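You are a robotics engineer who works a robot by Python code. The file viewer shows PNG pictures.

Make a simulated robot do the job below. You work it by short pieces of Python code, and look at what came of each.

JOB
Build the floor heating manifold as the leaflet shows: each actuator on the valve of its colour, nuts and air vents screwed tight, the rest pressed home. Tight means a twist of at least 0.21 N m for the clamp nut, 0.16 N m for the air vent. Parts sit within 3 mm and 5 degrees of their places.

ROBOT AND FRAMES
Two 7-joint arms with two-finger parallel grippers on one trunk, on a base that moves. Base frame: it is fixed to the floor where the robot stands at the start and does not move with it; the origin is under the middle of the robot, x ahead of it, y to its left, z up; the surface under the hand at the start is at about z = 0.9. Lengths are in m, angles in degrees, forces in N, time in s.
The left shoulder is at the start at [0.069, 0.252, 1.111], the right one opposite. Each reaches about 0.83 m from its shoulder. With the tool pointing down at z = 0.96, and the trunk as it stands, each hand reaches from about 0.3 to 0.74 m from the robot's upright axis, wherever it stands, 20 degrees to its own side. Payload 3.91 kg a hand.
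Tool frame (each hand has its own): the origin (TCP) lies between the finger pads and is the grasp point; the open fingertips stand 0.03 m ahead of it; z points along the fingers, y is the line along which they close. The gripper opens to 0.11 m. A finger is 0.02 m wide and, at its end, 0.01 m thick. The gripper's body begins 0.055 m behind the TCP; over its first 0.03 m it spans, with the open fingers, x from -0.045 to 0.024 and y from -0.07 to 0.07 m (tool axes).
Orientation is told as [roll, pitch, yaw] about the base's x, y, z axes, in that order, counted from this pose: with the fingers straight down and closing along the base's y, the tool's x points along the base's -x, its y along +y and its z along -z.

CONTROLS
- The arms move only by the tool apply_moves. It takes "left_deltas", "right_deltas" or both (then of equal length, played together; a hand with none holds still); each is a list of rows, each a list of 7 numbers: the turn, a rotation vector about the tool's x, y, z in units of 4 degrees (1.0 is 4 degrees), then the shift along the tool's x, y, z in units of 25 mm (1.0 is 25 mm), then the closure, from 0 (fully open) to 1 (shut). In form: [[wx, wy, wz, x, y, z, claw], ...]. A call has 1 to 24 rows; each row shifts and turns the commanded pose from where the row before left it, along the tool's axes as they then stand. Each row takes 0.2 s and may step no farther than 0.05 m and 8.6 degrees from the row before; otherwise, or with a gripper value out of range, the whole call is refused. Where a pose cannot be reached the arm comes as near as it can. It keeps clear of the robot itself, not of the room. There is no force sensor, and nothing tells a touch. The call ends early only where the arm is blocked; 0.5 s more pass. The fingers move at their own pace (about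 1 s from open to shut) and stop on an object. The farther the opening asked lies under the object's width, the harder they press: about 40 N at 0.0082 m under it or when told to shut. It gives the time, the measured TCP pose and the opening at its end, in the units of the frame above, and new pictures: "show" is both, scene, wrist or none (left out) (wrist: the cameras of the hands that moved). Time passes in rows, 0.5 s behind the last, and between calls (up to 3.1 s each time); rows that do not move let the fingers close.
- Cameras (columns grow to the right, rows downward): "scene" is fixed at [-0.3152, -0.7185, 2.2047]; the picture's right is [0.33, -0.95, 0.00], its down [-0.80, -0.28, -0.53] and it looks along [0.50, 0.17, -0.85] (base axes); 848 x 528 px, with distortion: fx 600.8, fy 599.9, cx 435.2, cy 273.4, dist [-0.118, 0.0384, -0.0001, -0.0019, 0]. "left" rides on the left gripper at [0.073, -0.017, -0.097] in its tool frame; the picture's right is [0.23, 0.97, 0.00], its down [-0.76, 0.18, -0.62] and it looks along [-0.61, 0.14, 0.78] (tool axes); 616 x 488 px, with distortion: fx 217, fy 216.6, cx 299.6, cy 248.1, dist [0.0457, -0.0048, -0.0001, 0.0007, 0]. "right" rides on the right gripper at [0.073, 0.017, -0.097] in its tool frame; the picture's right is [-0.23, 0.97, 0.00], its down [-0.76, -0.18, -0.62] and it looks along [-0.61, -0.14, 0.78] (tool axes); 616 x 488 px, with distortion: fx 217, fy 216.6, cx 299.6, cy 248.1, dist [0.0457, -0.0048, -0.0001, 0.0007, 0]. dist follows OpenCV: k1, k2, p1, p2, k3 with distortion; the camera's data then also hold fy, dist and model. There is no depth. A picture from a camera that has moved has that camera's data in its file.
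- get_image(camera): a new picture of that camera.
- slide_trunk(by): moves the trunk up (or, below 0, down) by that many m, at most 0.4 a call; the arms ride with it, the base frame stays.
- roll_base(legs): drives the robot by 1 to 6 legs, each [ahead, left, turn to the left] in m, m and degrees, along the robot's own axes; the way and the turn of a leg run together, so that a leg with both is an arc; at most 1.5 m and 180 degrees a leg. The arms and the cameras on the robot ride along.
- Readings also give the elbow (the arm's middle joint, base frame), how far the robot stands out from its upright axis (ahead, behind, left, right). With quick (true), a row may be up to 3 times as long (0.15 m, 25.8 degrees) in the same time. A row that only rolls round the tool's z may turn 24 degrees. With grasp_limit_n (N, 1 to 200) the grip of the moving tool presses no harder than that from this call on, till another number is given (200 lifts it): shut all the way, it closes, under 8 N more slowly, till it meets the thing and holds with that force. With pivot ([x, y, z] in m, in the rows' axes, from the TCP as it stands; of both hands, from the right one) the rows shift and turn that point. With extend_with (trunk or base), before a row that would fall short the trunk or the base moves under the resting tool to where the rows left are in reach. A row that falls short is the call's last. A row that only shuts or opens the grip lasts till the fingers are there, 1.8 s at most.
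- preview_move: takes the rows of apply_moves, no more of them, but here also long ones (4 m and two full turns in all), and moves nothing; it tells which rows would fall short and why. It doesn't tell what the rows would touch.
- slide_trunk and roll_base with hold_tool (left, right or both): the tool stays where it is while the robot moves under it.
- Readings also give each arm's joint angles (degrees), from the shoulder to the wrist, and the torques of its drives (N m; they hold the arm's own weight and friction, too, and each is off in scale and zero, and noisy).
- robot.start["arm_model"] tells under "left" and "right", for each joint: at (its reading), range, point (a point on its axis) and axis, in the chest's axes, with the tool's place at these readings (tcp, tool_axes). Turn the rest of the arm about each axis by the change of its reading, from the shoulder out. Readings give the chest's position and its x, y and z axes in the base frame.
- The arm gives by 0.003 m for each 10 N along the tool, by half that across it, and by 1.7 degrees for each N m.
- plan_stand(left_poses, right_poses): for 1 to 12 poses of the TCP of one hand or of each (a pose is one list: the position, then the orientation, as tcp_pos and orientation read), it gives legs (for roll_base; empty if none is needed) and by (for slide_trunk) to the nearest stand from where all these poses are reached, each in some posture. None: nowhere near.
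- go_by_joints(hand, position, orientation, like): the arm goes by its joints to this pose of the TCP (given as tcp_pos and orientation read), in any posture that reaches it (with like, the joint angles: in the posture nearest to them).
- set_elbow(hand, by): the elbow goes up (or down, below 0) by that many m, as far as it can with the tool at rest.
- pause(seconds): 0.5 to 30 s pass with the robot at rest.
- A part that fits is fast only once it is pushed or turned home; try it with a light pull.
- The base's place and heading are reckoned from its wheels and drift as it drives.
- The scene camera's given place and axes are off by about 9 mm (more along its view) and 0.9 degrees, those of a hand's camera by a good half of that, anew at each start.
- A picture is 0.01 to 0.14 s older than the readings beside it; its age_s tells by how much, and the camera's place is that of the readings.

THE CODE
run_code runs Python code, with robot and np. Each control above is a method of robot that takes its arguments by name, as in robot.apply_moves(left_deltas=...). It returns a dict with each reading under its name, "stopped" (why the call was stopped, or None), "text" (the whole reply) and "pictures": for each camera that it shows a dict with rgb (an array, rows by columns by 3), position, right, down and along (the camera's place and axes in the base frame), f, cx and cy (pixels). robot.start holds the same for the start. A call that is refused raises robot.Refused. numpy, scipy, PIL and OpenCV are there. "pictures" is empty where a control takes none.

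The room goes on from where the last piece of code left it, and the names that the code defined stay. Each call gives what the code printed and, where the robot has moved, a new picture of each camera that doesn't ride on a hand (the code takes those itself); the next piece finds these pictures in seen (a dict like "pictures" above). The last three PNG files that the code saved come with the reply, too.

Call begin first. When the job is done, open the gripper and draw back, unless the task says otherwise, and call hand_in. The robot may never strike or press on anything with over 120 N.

Request:
begin()

```text
The code runs in /workdir/runs/start0.
t: 0.0
left_tcp_pos: [0.4329, -0.0205, 1.2082]
left_orientation: [-0.1, 0.0, 0.1]
left_gripper_width: 0.1099
left_joint angles: [147.0, 5.3, -75.0, 77.6, -64.7, 111.3, -99.1]
left_joint torques: [16.11, 2.76, 7.9, -3.41, 0.14, 0.21, -0.08]
left_elbow: [0.3618, 0.2552, 1.2745]
right_tcp_pos: [0.2881, -0.3219, 1.2088]
right_orientation: [0.0, -0.1, 0.0]
right_gripper_width: 0.11
right_joint angles: [41.1, 128.2, 27.4, 120.9, 143.6, -98.8, 40.9]
right_joint torques: [5.46, 8.31, 4.74, -4.74, 0.09, -0.04, 0.02]
right_elbow: [0.0487, -0.5063, 1.3277]
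trunk travel left (down, up): [-0.375, 0.139]
robot x, y, heading: [0.0016, -0.0016, 0.1]
stands out: [0.478, 0.3, 0.324, 0.586]
chest position: [0.0508, -0.0004, 1.1211]
chest axes: [[0.8749, 0.0, -0.4843], [0.0, 1.0, 0.0], [0.4843, 0.0, 0.8749]]
at 0 s; pictures: scene
```

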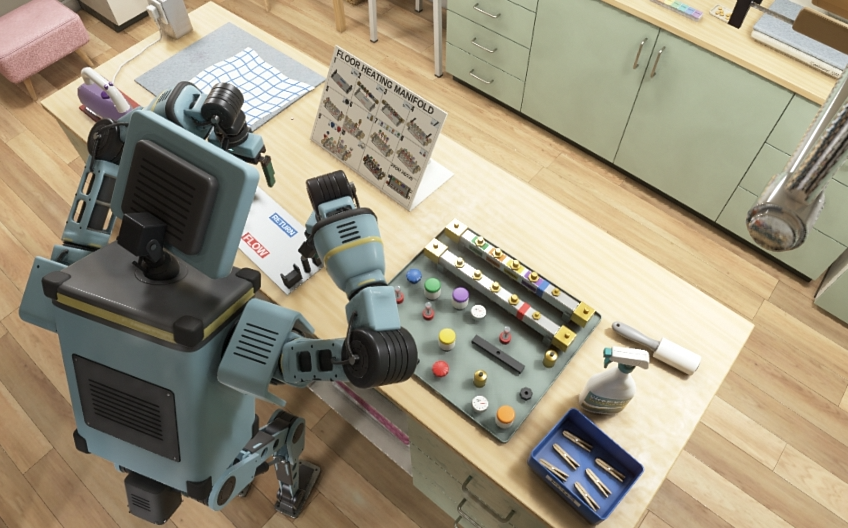

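```python
from PIL import Image
import json
print(robot.start.keys())
print(robot.start['arm_model'])
for c in ['scene','left','right']:
    r=robot.get_image(camera=c)
    p=r['pictures'][c]
    print({k:v for k,v in p.items() if k!='rgb'})
    im=Image.fromarray(p['rgb'])
    im.resize((im.width*2,im.height*2),Image.LANCZOS).save(f'{c}.png')
print(r.keys())
```

```text
dict_keys(['stopped', 'text', 't', 'left_tcp_pos', 'left_orientation', 'left_gripper_width', 'left_joint angles', 'left_joint torques', 'left_elbow', 'right_tcp_pos', 'right_orientation', 'right_gripper_width', 'right_joint angles', 'right_joint torques', 'right_elbow', 'trunk travel left (down, up)', 'robot x, y, heading', 'stands out', 'chest position', 'chest axes', 'pictures', 'arm_model'])
{'left': {'at': [146.96, 5.33, -75.02, 77.6, -64.71, 111.32, -99.07], 'range': [[-66.0, 170.0], [-23.0, 147.0], [-147.0, 147.0], [2.0, 144.0], [-164.0, 164.0], [-115.0, 115.0], [-172.0, 172.0]], 'point': [[0.02, 0.182, 0.0], [0.02, 0.252, 0.0], [0.0742, 0.2613, 0.0833], [0.1957, 0.2541, 0.2843], [0.208, 0.1726, 0.3457], [0.1981, -0.0195, 0.4272], [0.2248, -0.0195, 0.3791]], 'axis': [[0.0, -1.0, 0.0], [-0.8383, 0.0, 0.5453], [-0.5429, -0.0929, -0.8346], [0.8229, -0.2573, -0.5066], [0.0473, 0.9195, -0.3903], [0.8636, 0.1587, 0.4786], [-0.4849, 0.0007, 0.8746]], 'slides': [False, False, False, False, False, False, False], 'tcp': [0.2902, -0.0196, 0.261], 'tool_axes': [[-0.8746, -0.0012, -0.4849], [-0.0007, 1.0, -0.0012], [0.4849, -0.0007, -0.8746]]}, 'right': {'at': [41.07, 128.16, 27.36, 120.91, 143.59, -98.76, 40.93], 'range': [[-66.0, 170.0], [-23.0, 147.0], [-147.0, 147.0], [2.0, 144.0], [-164.0, 164.0], [-115.0, 115.0], [-172.0, 172.0]], 'point': [[0.02, -0.182, 0.0], [0.02, -0.252, 0.0], [-0.0205, -0.3305, 0.0465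], [-0.1021, -0.5052, 0.1807], [-0.049, -0.4574, 0.2545], [0.0721, -0.3221, 0.358], [0.0987, -0.3221, 0.3099]], 'axis': [[0.0, -1.0, 0.0], [-0.7539, 0.0, -0.657], [-0.4059, -0.7863, 0.4658], [-0.8053, 0.5487, 0.2246], [0.5793, 0.6475, 0.4952], [0.5731, -0.7555, 0.3174], [0.4846, 0.0001, -0.8747]], 'slides': [False, False, False, False, False, False, False], 'tcp': [0.1641, -0.3221, 0.1918], 'tool_axes': [[-0.8747, 0.0, -0.4846], [-0.0001, 1.0, 0.0001], [0.4846, 0.0001, -0.8747]]}}
{'position': array([-0.3152, -0.7185,  2.2047]), 'right': array([ 0.3268, -0.9451,  0.    ]), 'down': array([-0.7997, -0.2766, -0.5328]), 'along': array([ 0.5036,  0.1742, -0.8462]), 'f': 600.8, 'cx': 435.2, 'cy': 273.4, 'fy': 599.9, 'dist': array([-1.18e-01,  3.84e-02, -1.00e-04, -1.90e-03,  0.00e+00]), 'model': 'radial', 'age_s': 0.072}
{'position': array([ 0.3593, -0.0363,  1.3052]), 'right': array([-0.2278,  0.9737, -0.0015]), 'down': array([0.7614, 0.1791, 0.6231]), 'along': array([ 0.6069,  0.1407, -0.7822]), 'f': 217.0, 'cx': 299.6, 'cy': 248.1, 'fy': 216.6, 'dist': array([ 0.0457, -0.0048, -0.0001,  0.0007,  0.    ]), 'model': 'radial', 'age_s': 0.047}
{'position': array([ 0.2153, -0.3066,  1.3054]), 'right': array([ 2.266e-01,  9.740e-01, -1.000e-04]), 'down': array([ 0.7623, -0.1772,  0.6226]), 'along': array([ 0.6063, -0.1412, -0.7826]), 'f': 217.0, 'cx': 299.6, 'cy': 248.1, 'fy': 216.6, 'dist': array([ 0.0457, -0.0048, -0.0001,  0.0007,  0.    ]), 'model': 'radial', 'age_s': 0.026}
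dict_keys(['stopped', 'text', 'taken', 'pictures'])
at 0 s; pictures: scene.png, left.png, right.png
```

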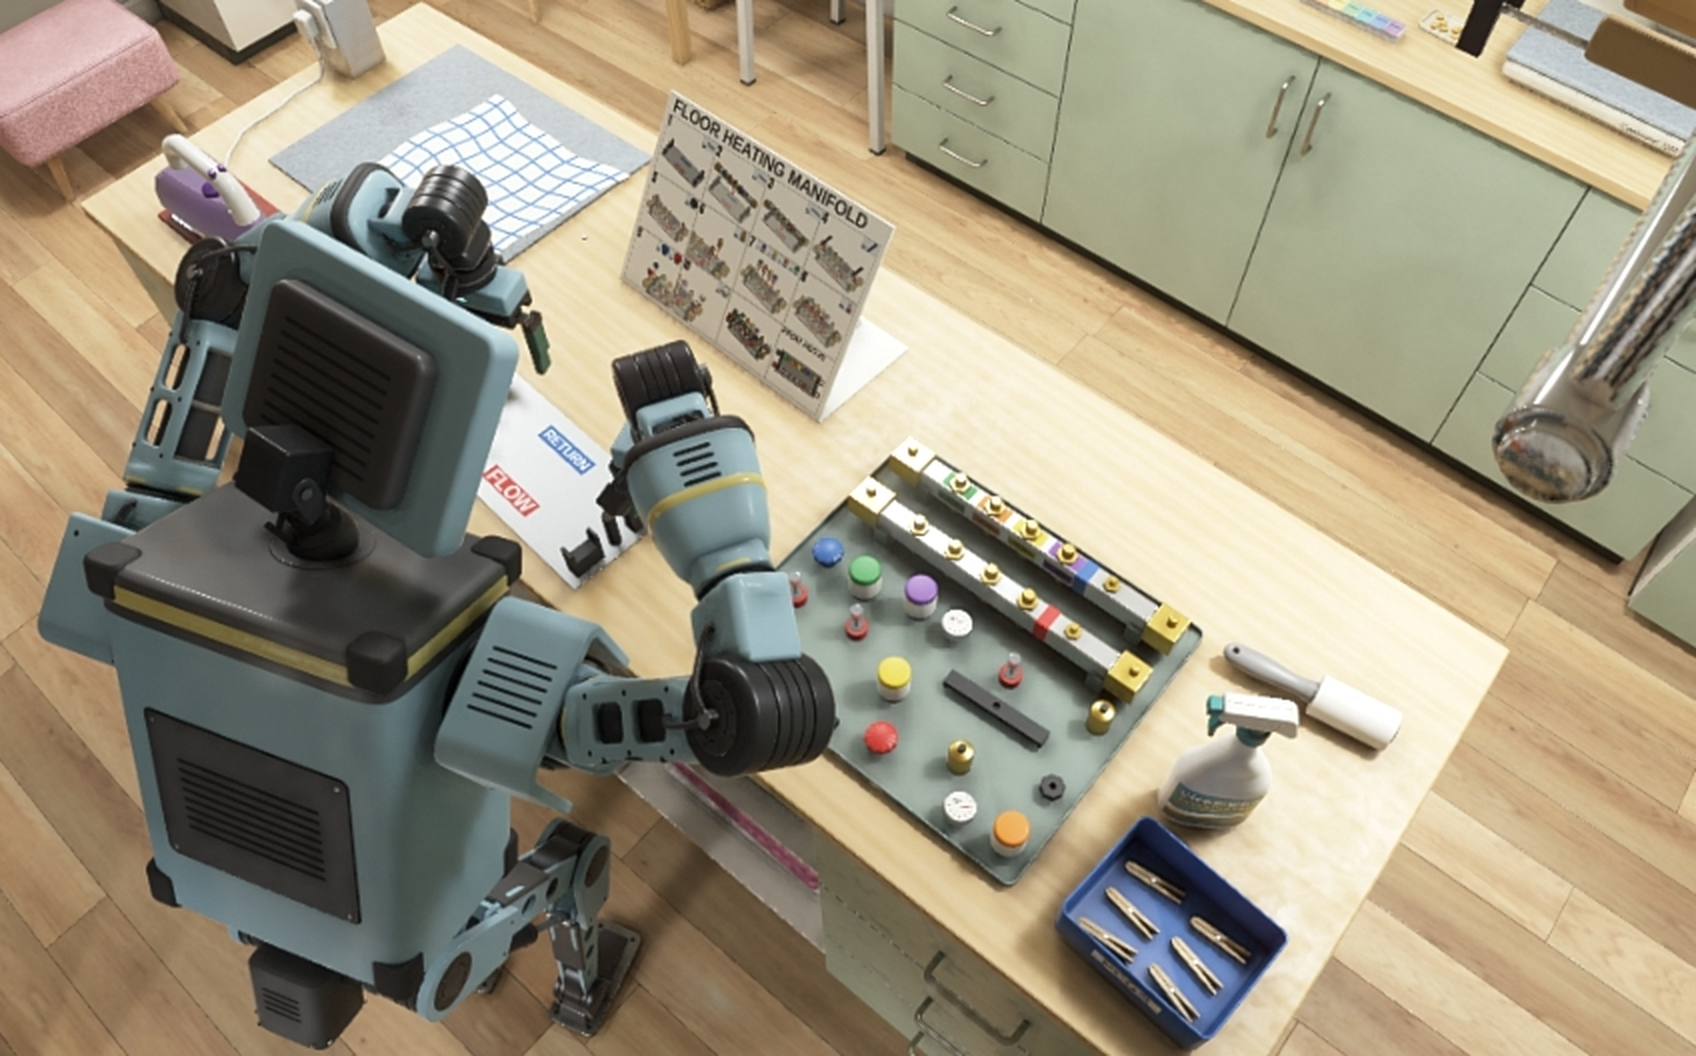

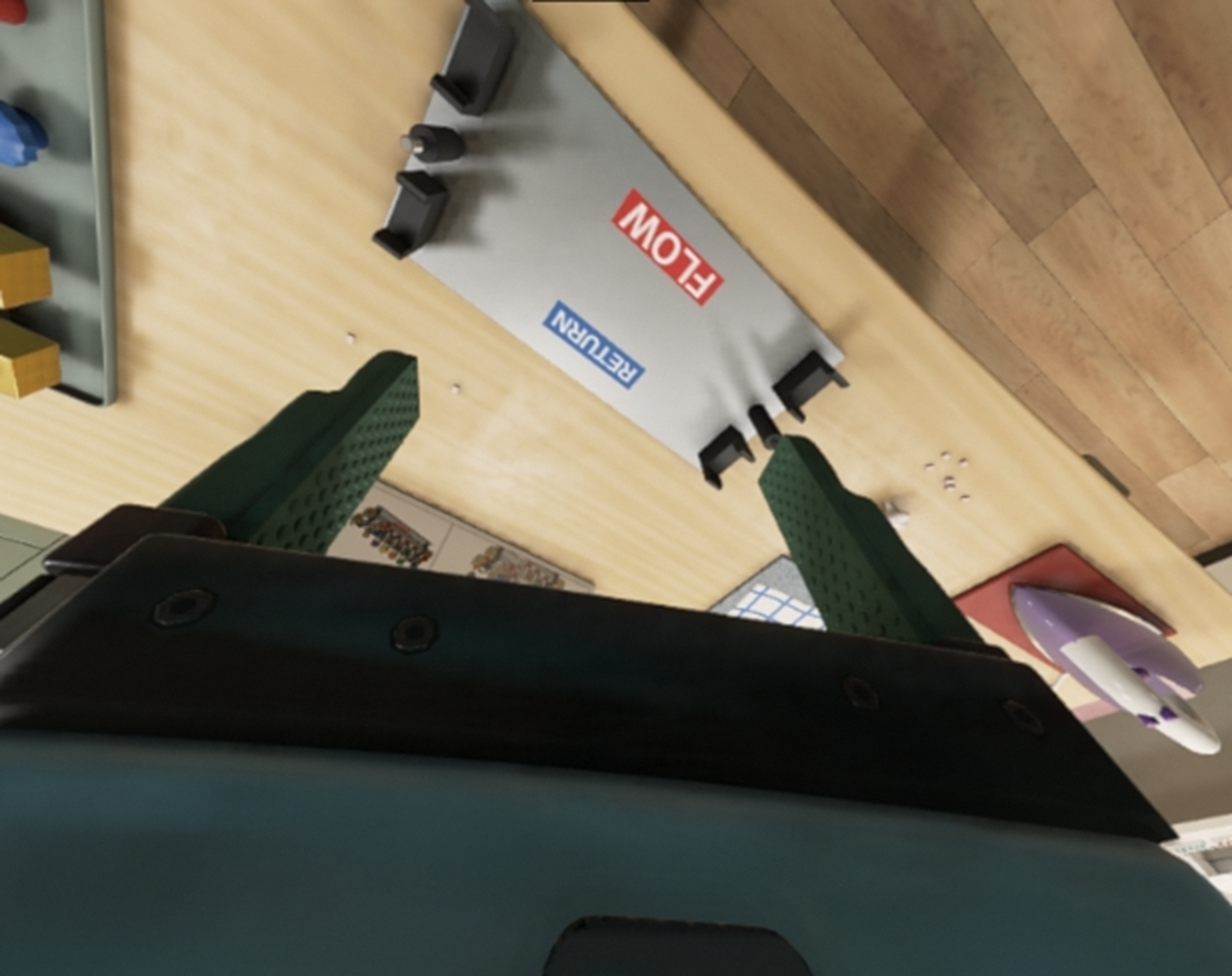

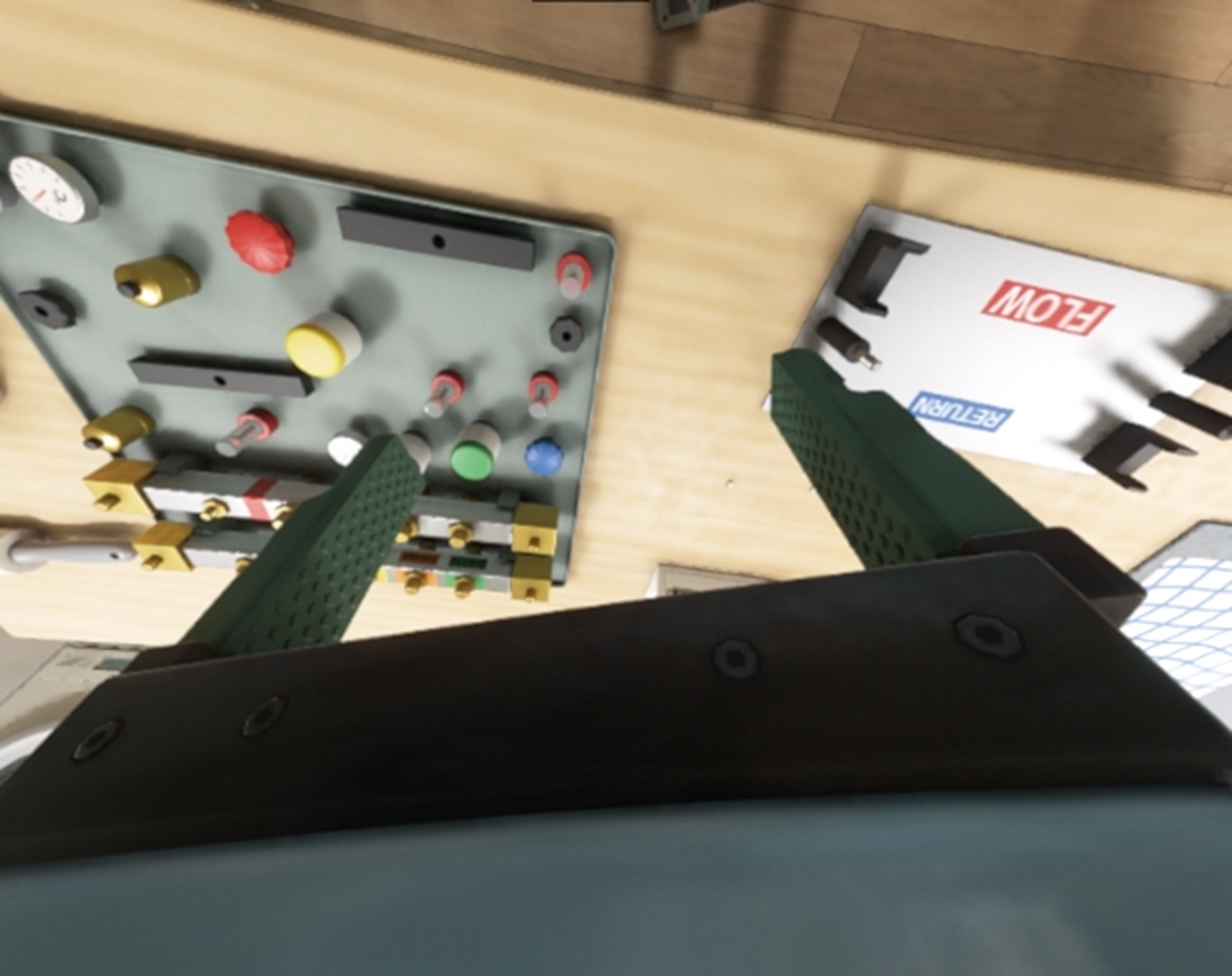

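```python
lib = r'''
import numpy as np, cv2, time
from PIL import Image, ImageDraw
from scipy.spatial.transform import Rotation as Rot
R0=np.diag([-1.,1.,-1.])
def ori2R(o): return Rot.from_euler('xyz',o,degrees=True).as_matrix()@R0
def R2ori(R): return Rot.from_matrix(R@R0.T).as_euler('xyz',degrees=True)
def camK(p): return np.array([[p['f'],0,p['cx']],[0,p['fy'],p['cy']],[0,0,1.]])
def camR(p):
    M=np.stack([p['right'],p['down'],p['along']],1)
    u,s,vt=np.linalg.svd(M); return u@vt
def ray(p,uv):
    uv=np.array(uv,float).reshape(-1,1,2)
    n=cv2.undistortPointsIter(uv,camK(p),np.array(p['dist']),None,None,(3,50,1e-9)).reshape(-1,2)
    d=np.c_[n,np.ones(len(n))]@camR(p).T
    return d/np.linalg.norm(d,axis=1,keepdims=True)
def unproj(p,uv,z):
    d=ray(p,uv); o=np.array(p['position'])
    t=(z-o[2])/d[:,2]
    return (o+d*t[:,None]).squeeze()
def proj(p,X):
    X=np.array(X,float).reshape(-1,3)
    c=(X-np.array(p['position']))@camR(p)
    uv,_=cv2.projectPoints(c.reshape(-1,1,3),np.zeros(3),np.zeros(3),camK(p),np.array(p['dist']))
    return uv.reshape(-1,2).squeeze()
def tri(obs):
    A=np.zeros((3,3));b=np.zeros(3)
    for p,uv in obs:
        d=ray(p,uv)[0];M=np.eye(3)-np.outer(d,d);A+=M;b+=M@np.array(p['position'])
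    X=np.linalg.solve(A,b)
    return X,[np.round(proj(p,X)-np.array(uv),1) for p,uv in obs]
'''
open('lib.py','w').write(lib); exec(lib)
np.set_printoptions(precision=4,suppress=True,linewidth=160)
S0=robot.get_image(camera='scene')['pictures']['scene']
for n,uv in dict(leafL=(311,140),leafR=(410,210),plate1=(288,294),trayA=(503,442),trayB=(601,316),spray=(605,400),tableCorner=(753,325)).items():
    print(n,unproj(S0,uv,0.9))
for z in [1.05,1.1,1.15,1.2]:
    print(z,unproj(S0,(335,45),z),unproj(S0,(447,111),z))
print(robot.start['text'])
```

```text
leafL [0.7892 0.0599 0.9   ]
leafR [ 0.6338 -0.3169  0.9   ]
plate1 [ 0.2815 -0.1187  0.9   ]
trayA [ 0.0949 -0.7348  0.9   ]
trayB [ 0.4775 -0.8799  0.9   ]
spray [ 0.2635 -0.9314  0.9   ]
tableCorner [ 0.5777 -1.2573  0.9   ]
1.05 [1.0547 0.0796 1.05  ] [ 0.8853 -0.3381  1.05  ]
1.1 [0.9954 0.045  1.1   ] [ 0.8333 -0.3546  1.1   ]
1.15 [0.9361 0.0105 1.15  ] [ 0.7813 -0.3711  1.15  ]
1.2 [ 0.8768 -0.0241  1.2   ] [ 0.7293 -0.3875  1.2   ]
t: 0.0
left_tcp_pos: [0.4329, -0.0205, 1.2082]
left_orientation: [-0.1, 0.0, 0.1]
left_gripper_width: 0.1099
left_joint angles: [147.0, 5.3, -75.0, 77.6, -64.7, 111.3, -99.1]
left_joint torques: [16.11, 2.76, 7.9, -3.41, 0.14, 0.21, -0.08]
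left_elbow: [0.3618, 0.2552, 1.2745]
right_tcp_pos: [0.2881, -0.3219, 1.2088]
right_orientation: [0.0, -0.1, 0.0]
right_gripper_width: 0.11
right_joint angles: [41.1, 128.2, 27.4, 120.9, 143.6, -98.8, 40.9]
right_joint torques: [5.46, 8.31, 4.74, -4.74, 0.09, -0.04, 0.02]
right_elbow: [0.0487, -0.5063, 1.3277]
trunk travel left (down, up): [-0.375, 0.139]
robot x, y, heading: [0.0016, -0.0016, 0.1]
stands out: [0.478, 0.3, 0.324, 0.586]
chest position: [0.0508, -0.0004, 1.1211]
chest axes: [[0.8749, 0.0, -0.4843], [0.0, 1.0, 0.0], [0.4843, 0.0, 0.8749]]
at 0 s; pictures: none, as the robot has not moved
```

```python
lib2 = r'''
import time
ST={}
GR={'left':0.0,'right':0.0}
CMD={}
def upd(r):
    for k,v in r.items():
        if k not in('pictures','text'): ST[k]=v
    return r
def meas(h): return np.array(ST[h+'_tcp_pos'],float), ori2R(ST[h+'_orientation'])
def sync(h): CMD[h]=meas(h)
def mkrows(p0,Ra,p1,Rb,g,step=0.04,astep=8.0,n=None):
    rv=Rot.from_matrix(Ra.T@Rb).as_rotvec()
    if n is None:
        n=int(max(1,np.ceil(np.linalg.norm(p1-p0)/step-1e-9),np.ceil(np.degrees(np.linalg.norm(rv))/astep-1e-9)))
    rows=[];R=Ra.copy();dR=Rot.from_rotvec(rv/n).as_matrix()
    for i in range(n):
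        s=R.T@((p1-p0)/n)
        rows.append([*(np.degrees(rv)/n/4),*(s/0.025),g]); R=R@dR
    return [[float(x) for x in r] for r in rows]
def asR(o):
    o=np.array(o,float); return o if o.shape==(3,3) else ori2R(o)
def show(h):
    print(h,'pos',np.array(ST[h+'_tcp_pos']),'ori',ST[h+'_orientation'],'w',ST[h+'_gripper_width'],'q',ST[h+'_joint angles'],'t',ST['t'])
def run_rows(h,rows,**kw):
    r=None
    for i in range(0,len(rows),24):
        r=upd(robot.apply_moves(**{h+'_deltas':rows[i:i+24]},**kw))
        if r['stopped']:
            print('STOPPED',r['stopped']); return r
    return r
def prev(h,pos,ori):
    p0,Ra=meas(h)
    rows=mkrows(p0,Ra,np.array(pos,float),asR(ori),GR[h],step=0.2,astep=20)
    r=robot.preview_move(**{h+'_deltas':rows}); return r
def snap(c,name=None,scale=2,rot=False):
    p=robot.get_image(camera=c)['pictures'][c]
    p['st']=dict(ST)
    if name:
        im=Image.fromarray(p['rgb']); im=im.resize((int(im.width*scale),int(im.height*scale)),Image.LANCZOS)
        if rot: im=im.rotate(180)
        im.save(name+'.png')
    return p
def tool_for_cam(h,campos,R):
    off=np.array([0.073,-0.017 if h=='left' else 0.017,-0.097])
    return np.array(campos)-R@off
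'''
open('lib2.py','w').write(lib2); exec(lib2)
upd(robot.start); sync('left'); sync('right')
n=np.array([-0.8,0.33,0.5]); c=np.array([0.78,-0.157,1.028])
R=ori2R([0,-40,-22.5]); print(R)
for h in ['left','right']:
    for d in [0.3,0.2]:
        t=tool_for_cam(h,c+n*d,R); print(h,t)
        print(prev(h,t,R)['text'])
```

```text
[[-0.7077  0.3827  0.5939]
 [ 0.2932  0.9239 -0.246 ]
 [-0.6428  0.     -0.766 ]]
left [ 0.6558 -0.0876  1.1506]
every row is in reach
left [ 0.7358 -0.1206  1.1006]
left hand would fall short: row 3 (row 3: the arm would meet the robot's body; short by 0.087 m and 12.0 degrees; no clear posture reaches the last pose from here; it does with the base 0.1 m ahead and 0.0 to the left; it does with the tool turned by [-11.0, -28.0, 0.0] degrees about the base axes; with extend_with the robot looks for a place from which the rows are in reach)
right [ 0.6428 -0.119   1.1506]
right hand would fall short: row 3 (row 3: joint 2 at its end (1 is at the shoulder); short by 0.105 m and 11.0 degrees; another posture of the arm reaches the last pose; with extend_with the robot looks for a place from which the rows are in reach)
right [ 0.7228 -0.152   1.1006]
right hand would fall short: row 3 (row 3: joint 2 at its end (1 is at the shoulder); short by 0.13 m and 12.0 degrees; another posture of the arm reaches the last pose; with extend_with the robot looks for a place from which the rows are in reach)
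at 0 s; pictures: scene
```

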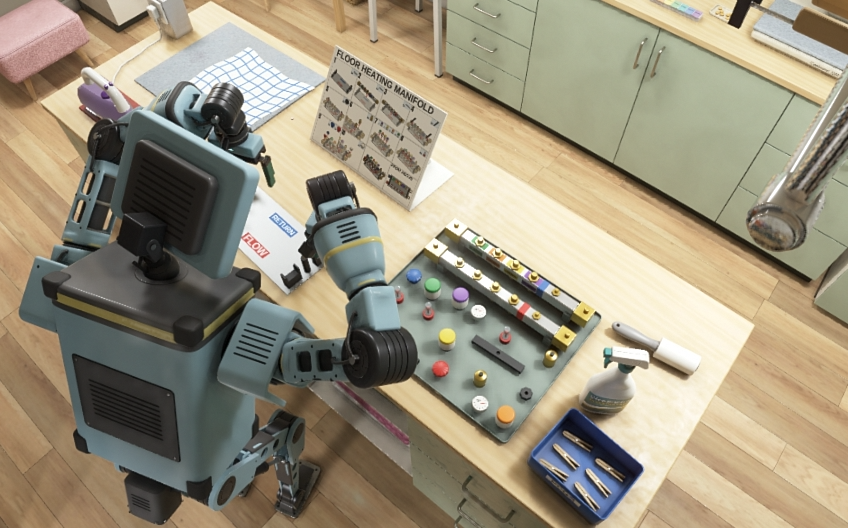

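```python
def move(h,pos=None,ori=None,g=None,step=0.04,astep=8.0,n=None,frm='meas',quiet=False,**kw):
    p0,Ra=meas(h) if frm=='meas' else CMD[h]
    p1=p0 if pos is None else np.array(pos,float)
    Rb=Ra if ori is None else asR(ori)
    if g is not None: GR[h]=float(g)
    rows=mkrows(p0,Ra,p1,Rb,GR[h],step,astep,n)
    r=run_rows(h,rows,**kw)
    CMD[h]=(p1,Rb)
    if r['stopped']: sync(h)
    if not quiet: show(h)
    return r
R=ori2R([0,-45,-22.5])
t=tool_for_cam('left',c+n*0.28,R); print(t)
print(prev('left',t,R)['text'])
r=move('left',t,R); print(r['text'])
L1=snap('left','left',rot=True)
```

```text
[ 0.6736 -0.0949  1.151 ]
every row is in reach
left pos [ 0.6721 -0.0956  1.1517] ori [0.3, -44.7, -22.4] w 0.1099 q [138.1, -2.8, -87.9, 57.1, -103.6, 66.7, -137.3] t 1.9
t: 1.9
left_tcp_pos: [0.6721, -0.0956, 1.1517]
left_orientation: [0.3, -44.7, -22.4]
left_gripper_width: 0.1099
left_joint angles: [138.1, -2.8, -87.9, 57.1, -103.6, 66.7, -137.3]
left_joint torques: [19.95, 3.27, 7.39, -2.55, -0.36, -0.38, -0.03]
left_elbow: [0.3795, 0.2063, 1.2186]
right_tcp_pos: [0.2882, -0.322, 1.2089]
right_orientation: [0.0, -0.1, 0.0]
right_gripper_width: 0.11
right_joint angles: [41.1, 128.2, 27.4, 120.8, 143.7, -98.9, 40.9]
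right_joint torques: [5.46, 8.2, 4.72, -4.66, 0.09, -0.02, 0.04]
right_elbow: [0.0502, -0.5073, 1.327]
left joints allow a turn about the tool's z of: [30.0, -320.0]
trunk travel left (down, up): [-0.375, 0.139]
robot x, y, heading: [0.0016, -0.0016, 0.1]
stands out: [0.723, 0.3, 0.31, 0.586]
chest position: [0.0524, 0.0002, 1.1198]
chest axes: [[0.8744, 0.0001, -0.4853], [0.0, 1.0, 0.0001], [0.4853, 0.0, 0.8744]]
at 2 s; pictures: scene, left.png
```

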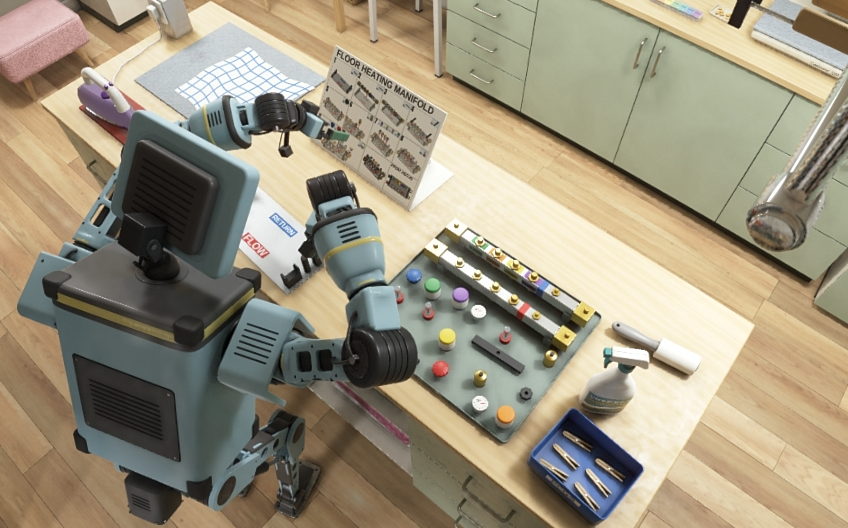

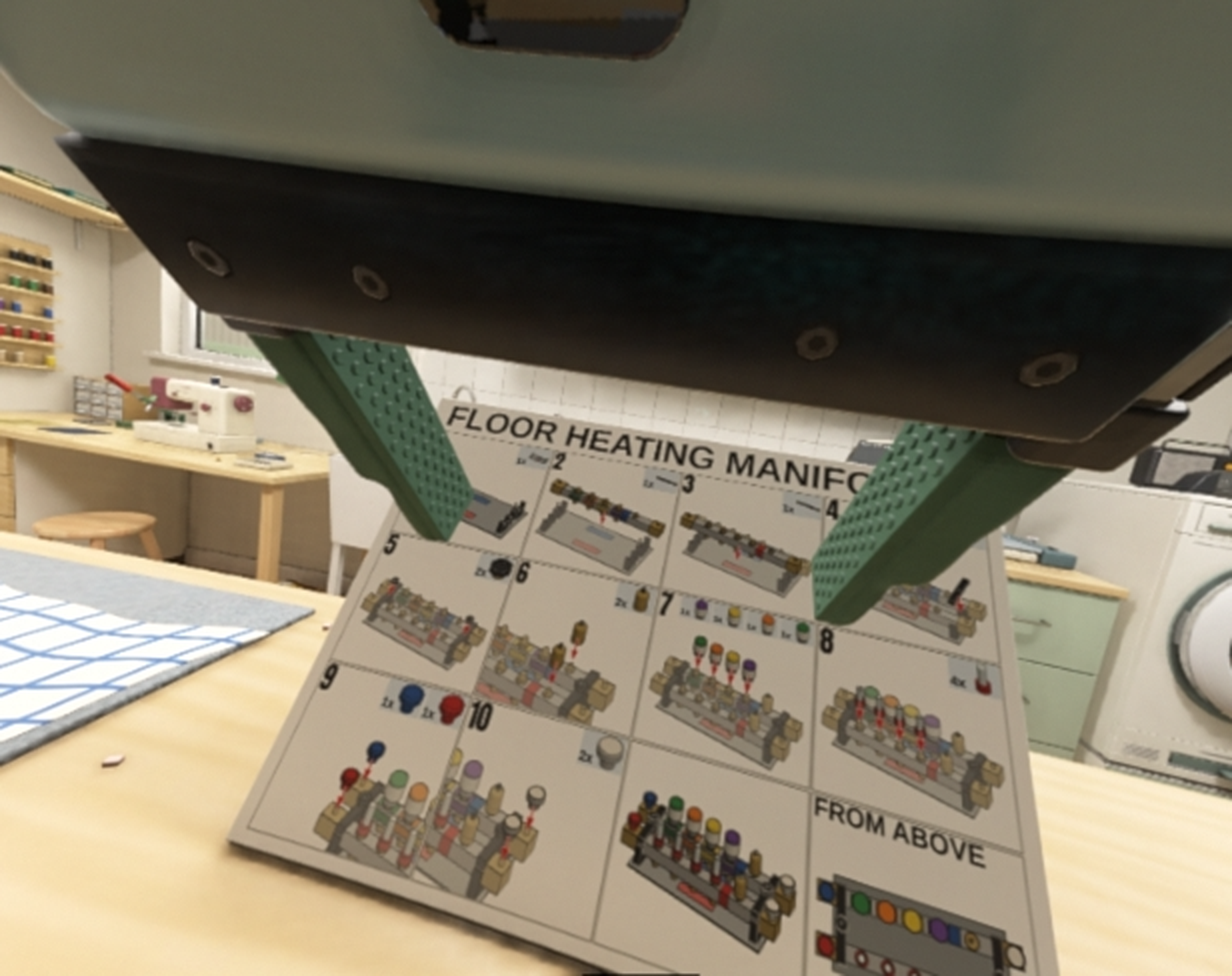

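```python
def unrot(u,v,s=2): return (616-u/s-0.5, 488-v/s-0.5)
print(tri([(S0,(311,140)),(L1,unrot(230,843))]))
print(tri([(S0,(335,45)),(L1,unrot(443,400))]))
print(unproj(L1,unrot(230,843),0.9))
im=Image.fromarray(L1['rgb']).rotate(180).crop((110,190,540,488)); im.resize((im.width*4,im.height*4),Image.LANCZOS).save('a.png')
im=Image.fromarray(S0['rgb']).crop((300,35,460,215)); im.resize((im.width*6,im.height*6),Image.LANCZOS).save('b.png')
```

```text
(array([0.719 , 0.0119, 0.9928]), [array([-1.1, -2.6]), array([ -3. , -11.6])])
(array([0.9215, 0.001 , 1.162 ]), [array([0.3, 0.2]), array([0.6, 0.4])])
[0.819  0.0632 0.9   ]
at 2 s; pictures: a.png, b.png
```

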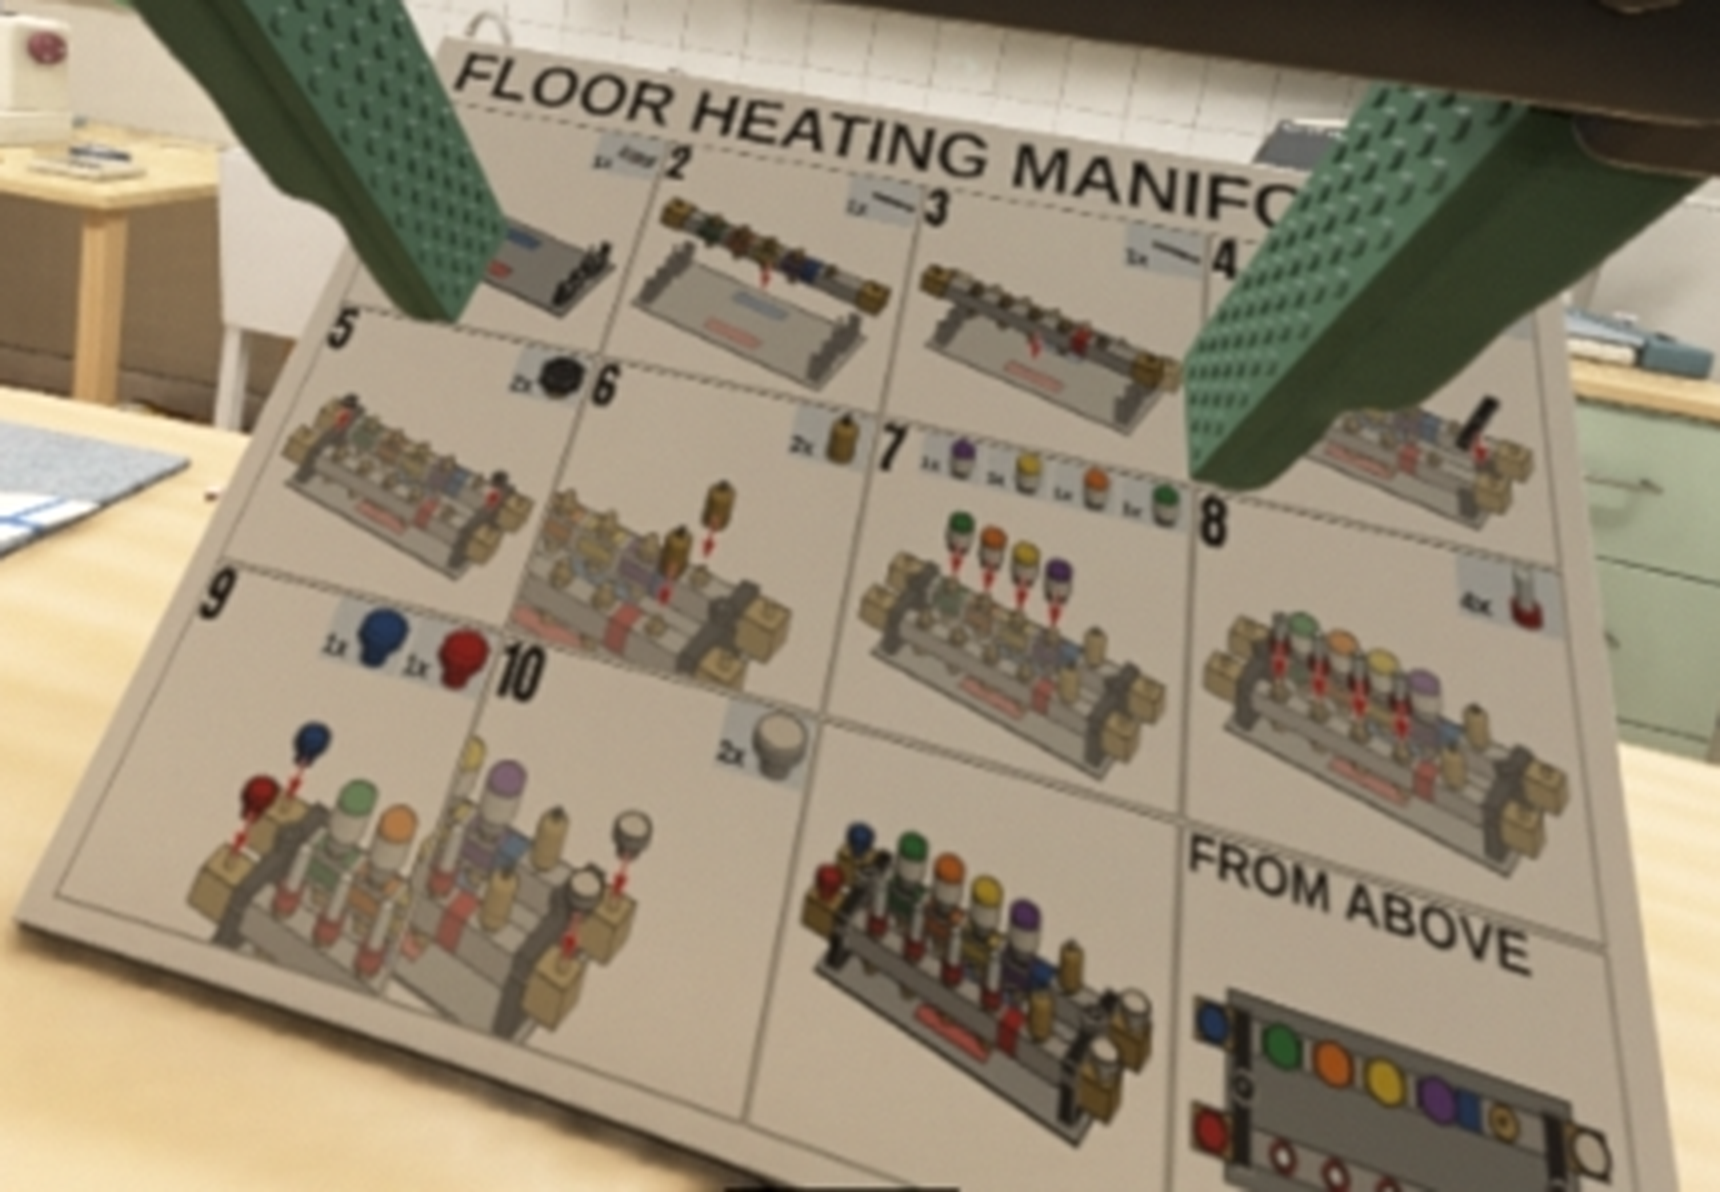

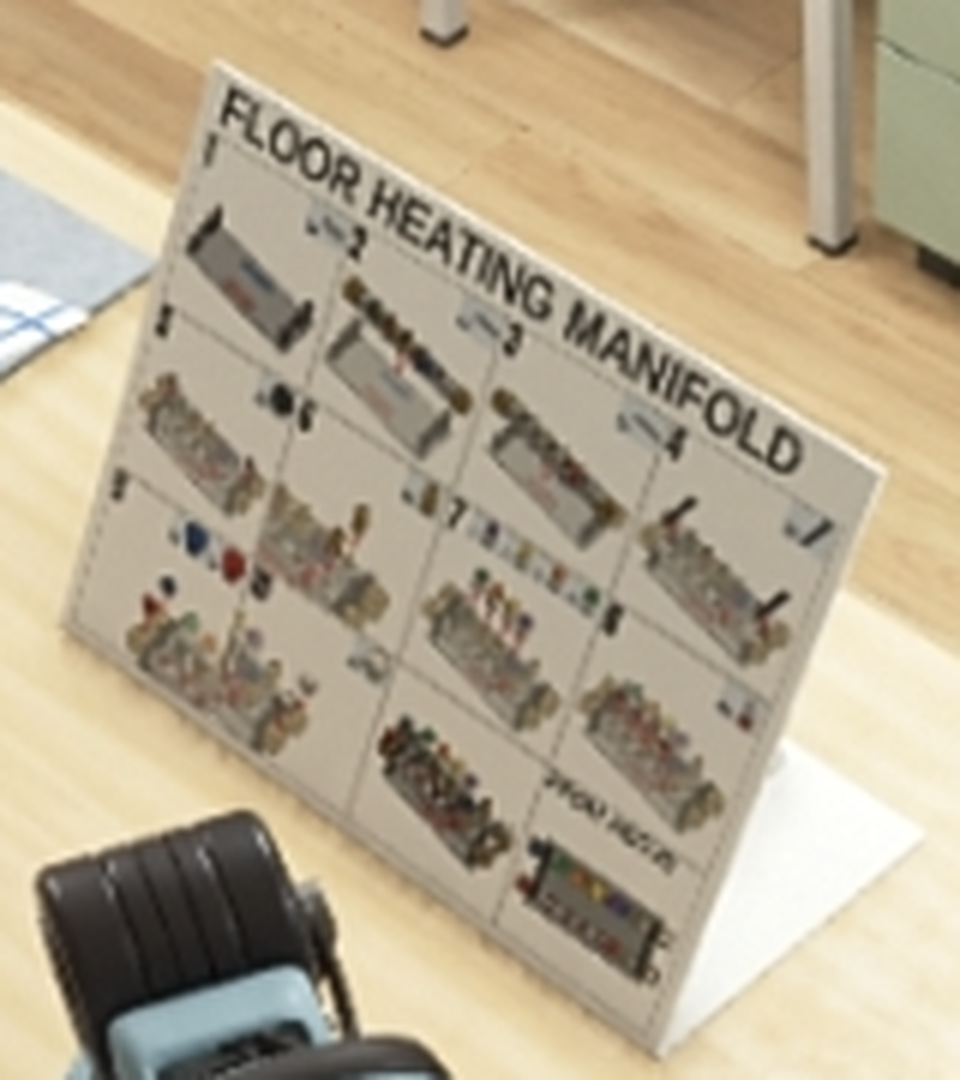

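```python
R=ori2R([0,-35,-45])
t=np.array([0.655,-0.16,1.12])
print(prev('left',t,R)['text'])
```

```text
left hand would fall short: row 2 (row 2: the arm would meet the robot's body; short by 0.018 m and 6.0 degrees; no clear posture reaches the last pose from here; it does with the base 0.1 m ahead and 0.0 to the left; it does with the tool turned by [-1.0, -14.0, 6.0] degrees about the base axes; with extend_with the robot looks for a place from which the rows are in reach)
at 2 s; pictures: scene
```

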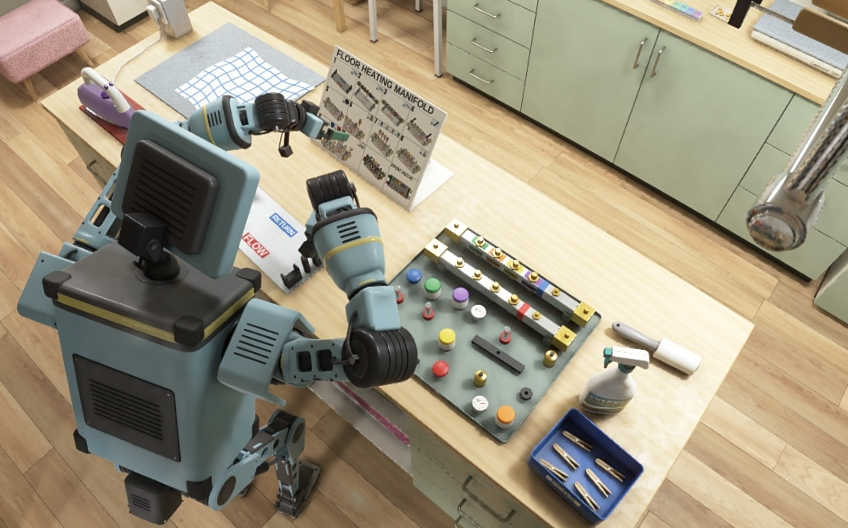

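```python
R=ori2R([0,-45,-50])
t=np.array([0.65,-0.15,1.13])
tx=prev('left',t,R)['text']; print(tx)
if 'every row' in tx:
    move('left',t,R)
    L2=snap('left','left',rot=True,scale=3)
```

```text
every row is in reach
left pos [ 0.6508 -0.1482  1.1293] ori [0.0, -45.3, -50.6] w 0.1099 q [131.4, -4.3, -80.3, 54.0, -92.7, 59.6, -169.5] t 3.1
at 3 s; pictures: scene, left.png
```

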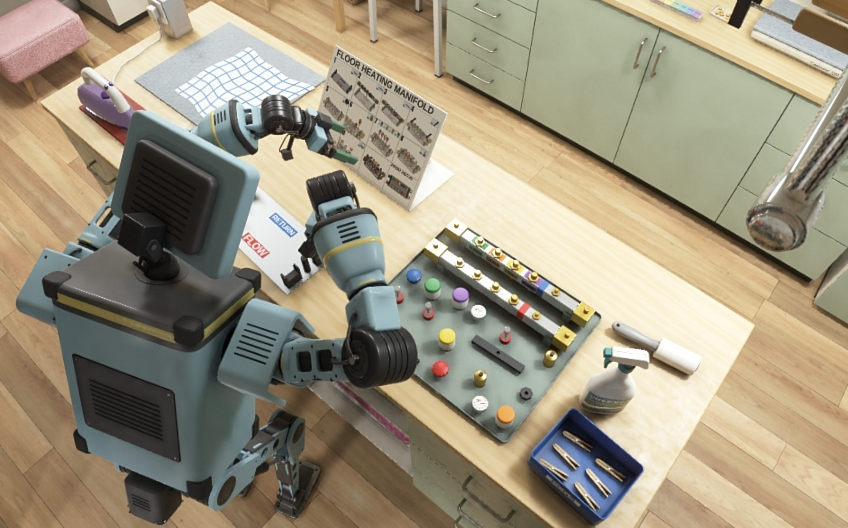

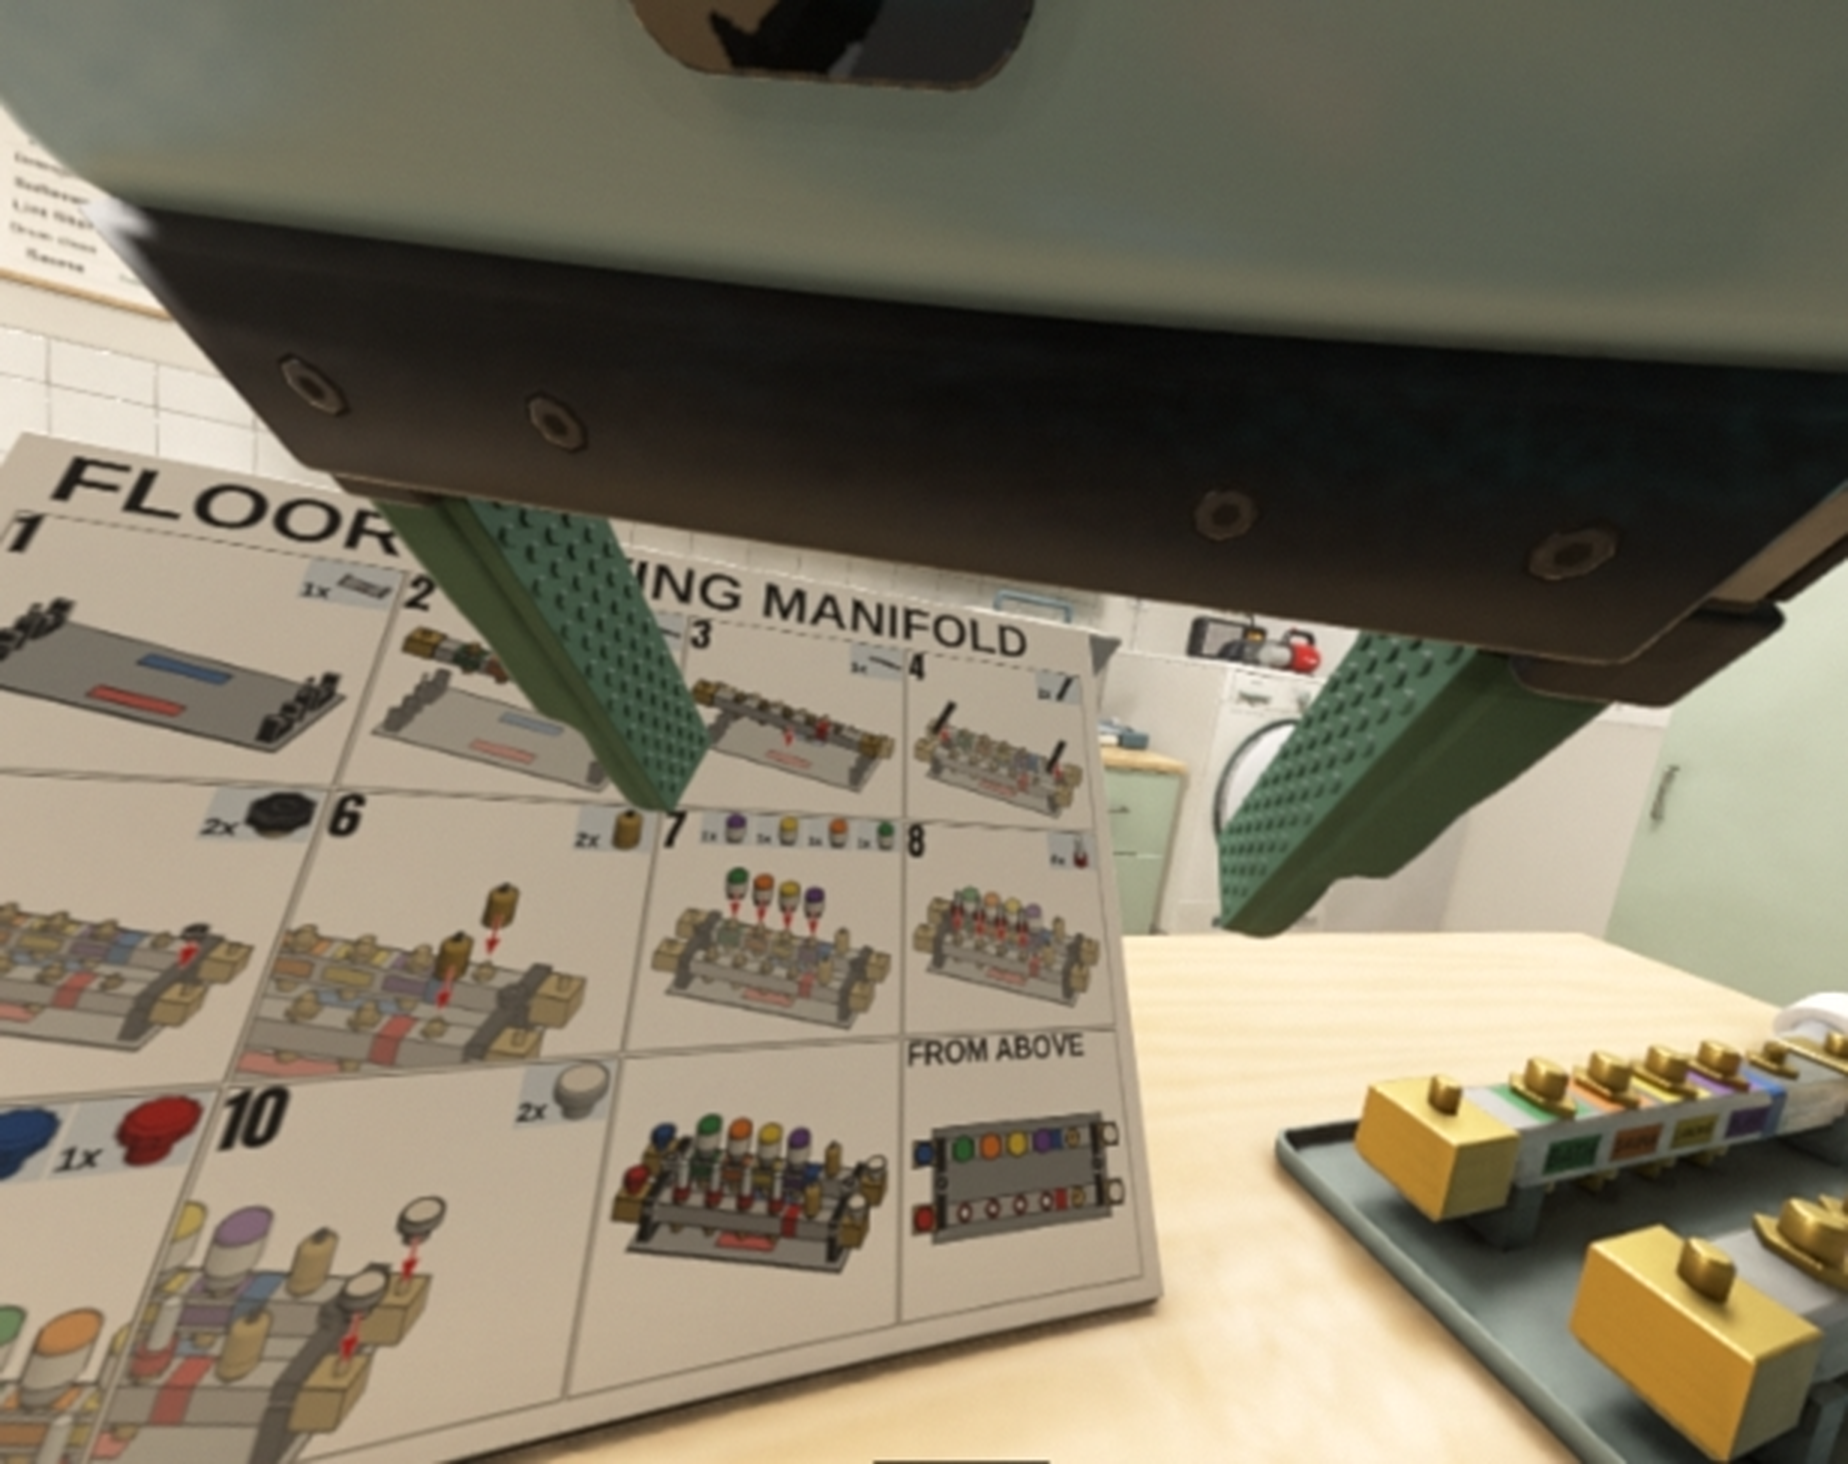

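```python
lib3=r'''
from scipy.optimize import least_squares
AM=robot.start['arm_model']
def chestT():
    T=np.eye(4); A=np.array(ST['chest axes']).T; u,s,vt=np.linalg.svd(A); T[:3,:3]=u@vt; T[:3,3]=ST['chest position']; return T
def fk(h,q,C=None,allp=False):
    m=AM[h]; T=np.eye(4); pts=[];axs=[]
    C=chestT() if C is None else C
    for i in range(7):
        a=np.array(m['axis'][i]);a=a/np.linalg.norm(a);p=np.array(m['point'][i])
        pts.append((C@T@np.r_[p,1])[:3]); axs.append((C@T)[:3,:3]@a)
        R=Rot.from_rotvec(a*np.radians(q[i]-m['at'][i])).as_matrix()
        E=np.eye(4);E[:3,:3]=R;E[:3,3]=p-R@p; T=T@E
    T0=np.eye(4);A=np.array(m['tool_axes']).T;u,s,vt=np.linalg.svd(A);T0[:3,:3]=u@vt;T0[:3,3]=m['tcp']
    T=C@T@T0
    return (T,np.array(pts),np.array(axs)) if allp else T
def ik(h,pos,R,q0,C=None,margin=2,wq=0.02,iters=60):
    rg=np.array(AM[h]['range']);lo=rg[:,0]+margin;hi=rg[:,1]-margin
    q=np.clip(np.array(q0,float),lo,hi)
    for it in range(iters):
        T,pts,axs=fk(h,q,C,True)
        e=np.r_[pos-T[:3,3],0.25*Rot.from_matrix(R@T[:3,:3].T).as_rotvec()]
        if np.linalg.norm(e)<2e-4: break
        J=np.r_[np.cross(axs,T[:3,3]-pts).T,0.25*axs.T]
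        free=np.ones(7,bool)
        for k in range(3):
            Jf=J*free
            dq=np.degrees(Jf.T@np.linalg.solve(Jf@Jf.T+1e-4*np.eye(6),e))
            bad=((q<=lo)&(dq<0))|((q>=hi)&(dq>0))
            if not bad.any(): break
            free&=~bad
        dq*=min(1,25/max(1e-9,np.abs(dq).max()))
        q=np.clip(q+dq,lo,hi)
    return q,np.linalg.norm(e)
def jmargin(h,q):
    rg=np.array(AM[h]['range']); return np.minimum(q-rg[:,0],rg[:,1]-q)
def iksols(h,pos,R,C=None,N=40,seed=0):
    rg=np.array(AM[h]['range']); rs=np.random.RandomState(seed); out=[]
    for i in range(N):
        q,e=ik(h,np.array(pos),R,rs.uniform(rg[:,0],rg[:,1]),C)
        if e<1e-3: out.append(q)
    out.sort(key=lambda q:-jmargin(h,q).min()); return out
'''
open('lib3.py','w').write(lib3); exec(lib3)
for h in ['left','right']:
    T=fk(h,ST[h+'_joint angles']); print(T[:3,3],R2ori(T[:3,:3]),ST[h+'_tcp_pos'])
R=ori2R([0,0,-30]); t=np.array([0.46,0.03,1.10])
tx=prev('left',t,R)['text']; print(tx)
if 'every row' in tx:
    move('left',[0.55,-0.05,1.16],[0,-25,-35])
    move('left',t,R)
    L3=snap('left','left',rot=True,scale=3)
for q in iksols('right',[0.4,-0.3,0.96],ori2R([0,0,0])):
    print(q.round(0),fk('right',q,None,True)[1][3])
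```

```text
[ 0.651  -0.1487  1.1297] [  0.1009 -45.2435 -50.6988] [0.6508, -0.1482, 1.1293]
[ 0.2886 -0.3219  1.2085] [0.0253 0.1014 0.0005] [0.2882, -0.322, 1.2088]
every row is in reach
left pos [ 0.5526 -0.0476  1.1583] ori [0.0, -25.4, -34.7] w 0.1099 q [141.5, 8.8, -83.1, 78.6, -85.1, 84.0, -142.1] t 4.5
left pos [0.4561 0.031  1.1019] ori [0.1, 0.5, -29.8] w 0.1099 q [140.4, 16.9, -85.5, 93.3, -68.3, 99.5, -130.7] t 5.8
[-25. 116.  56. 128. 101. -81.  58.] [ 0.2129 -0.5414  1.1946]
[ -4. 128.  28. 128. 110. -63.  53.] [ 0.2082 -0.5048  1.2785]
[ -4. 128.  28. 128. 110. -63.  53.] [ 0.2082 -0.5048  1.2786]
[ -4. 128.  28. 128. 110. -64.  53.] [ 0.2082 -0.5054  1.2776]
[-17. 119.  46. 128. 104. -76.  57.] [ 0.211  -0.5338  1.2197]
[ 123.   68.  -86.  128.  -85.   95. -120.] [ 0.2204 -0.5495  1.1219]
[ -8. 124.  34. 128. 107. -68.  54.] [ 0.2089 -0.5185  1.2551]
[ 113.   68.  -75.  128.  -86.   99. -120.] [ 0.223  -0.5483  1.1016]
[-60. 112.  97. 128.  95. -96.  60.] [ 0.2212 -0.5493  1.116 ]
[  89.   62.  -46.  128.  -91.  111. -120.] [ 0.2326 -0.5342  1.0386]
[  4. 144.  13. 128. 123. -47.  43.] [ 0.2091 -0.4424  1.3463]
[  88.   61.  -45.  128.  -92.  112. -120.] [ 0.2331 -0.5332  1.0356]
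[  4. 144.  12. 128. 124. -47.  43.] [ 0.2092 -0.4418  1.3468]
[  5. 145.  12. 128. 124. -47.  42.] [ 0.2092 -0.4391  1.3489]
[  87.   61.  -44.  128.  -92.  113. -120.] [ 0.2336 -0.5319  1.032 ]
[ 168.   59. -140.  128.  -75.   72. -124.] [ 0.2098 -0.5271  1.237 ]
[  86.   61.  -43.  128.  -92.  113. -120.] [ 0.2339 -0.5314  1.0309]
[   5.  145.   12.  128.  -55.   46. -138.] [ 0.2093 -0.4377  1.3499]
[   5.  145.   12.  128.  -55.   46. -138.] [ 0.2093 -0.4377  1.3499]
[  5. 145.  12. 128. 125. -46.  42.] [ 0.2093 -0.4377  1.3499]
at 6 s; pictures: scene, left.png
```

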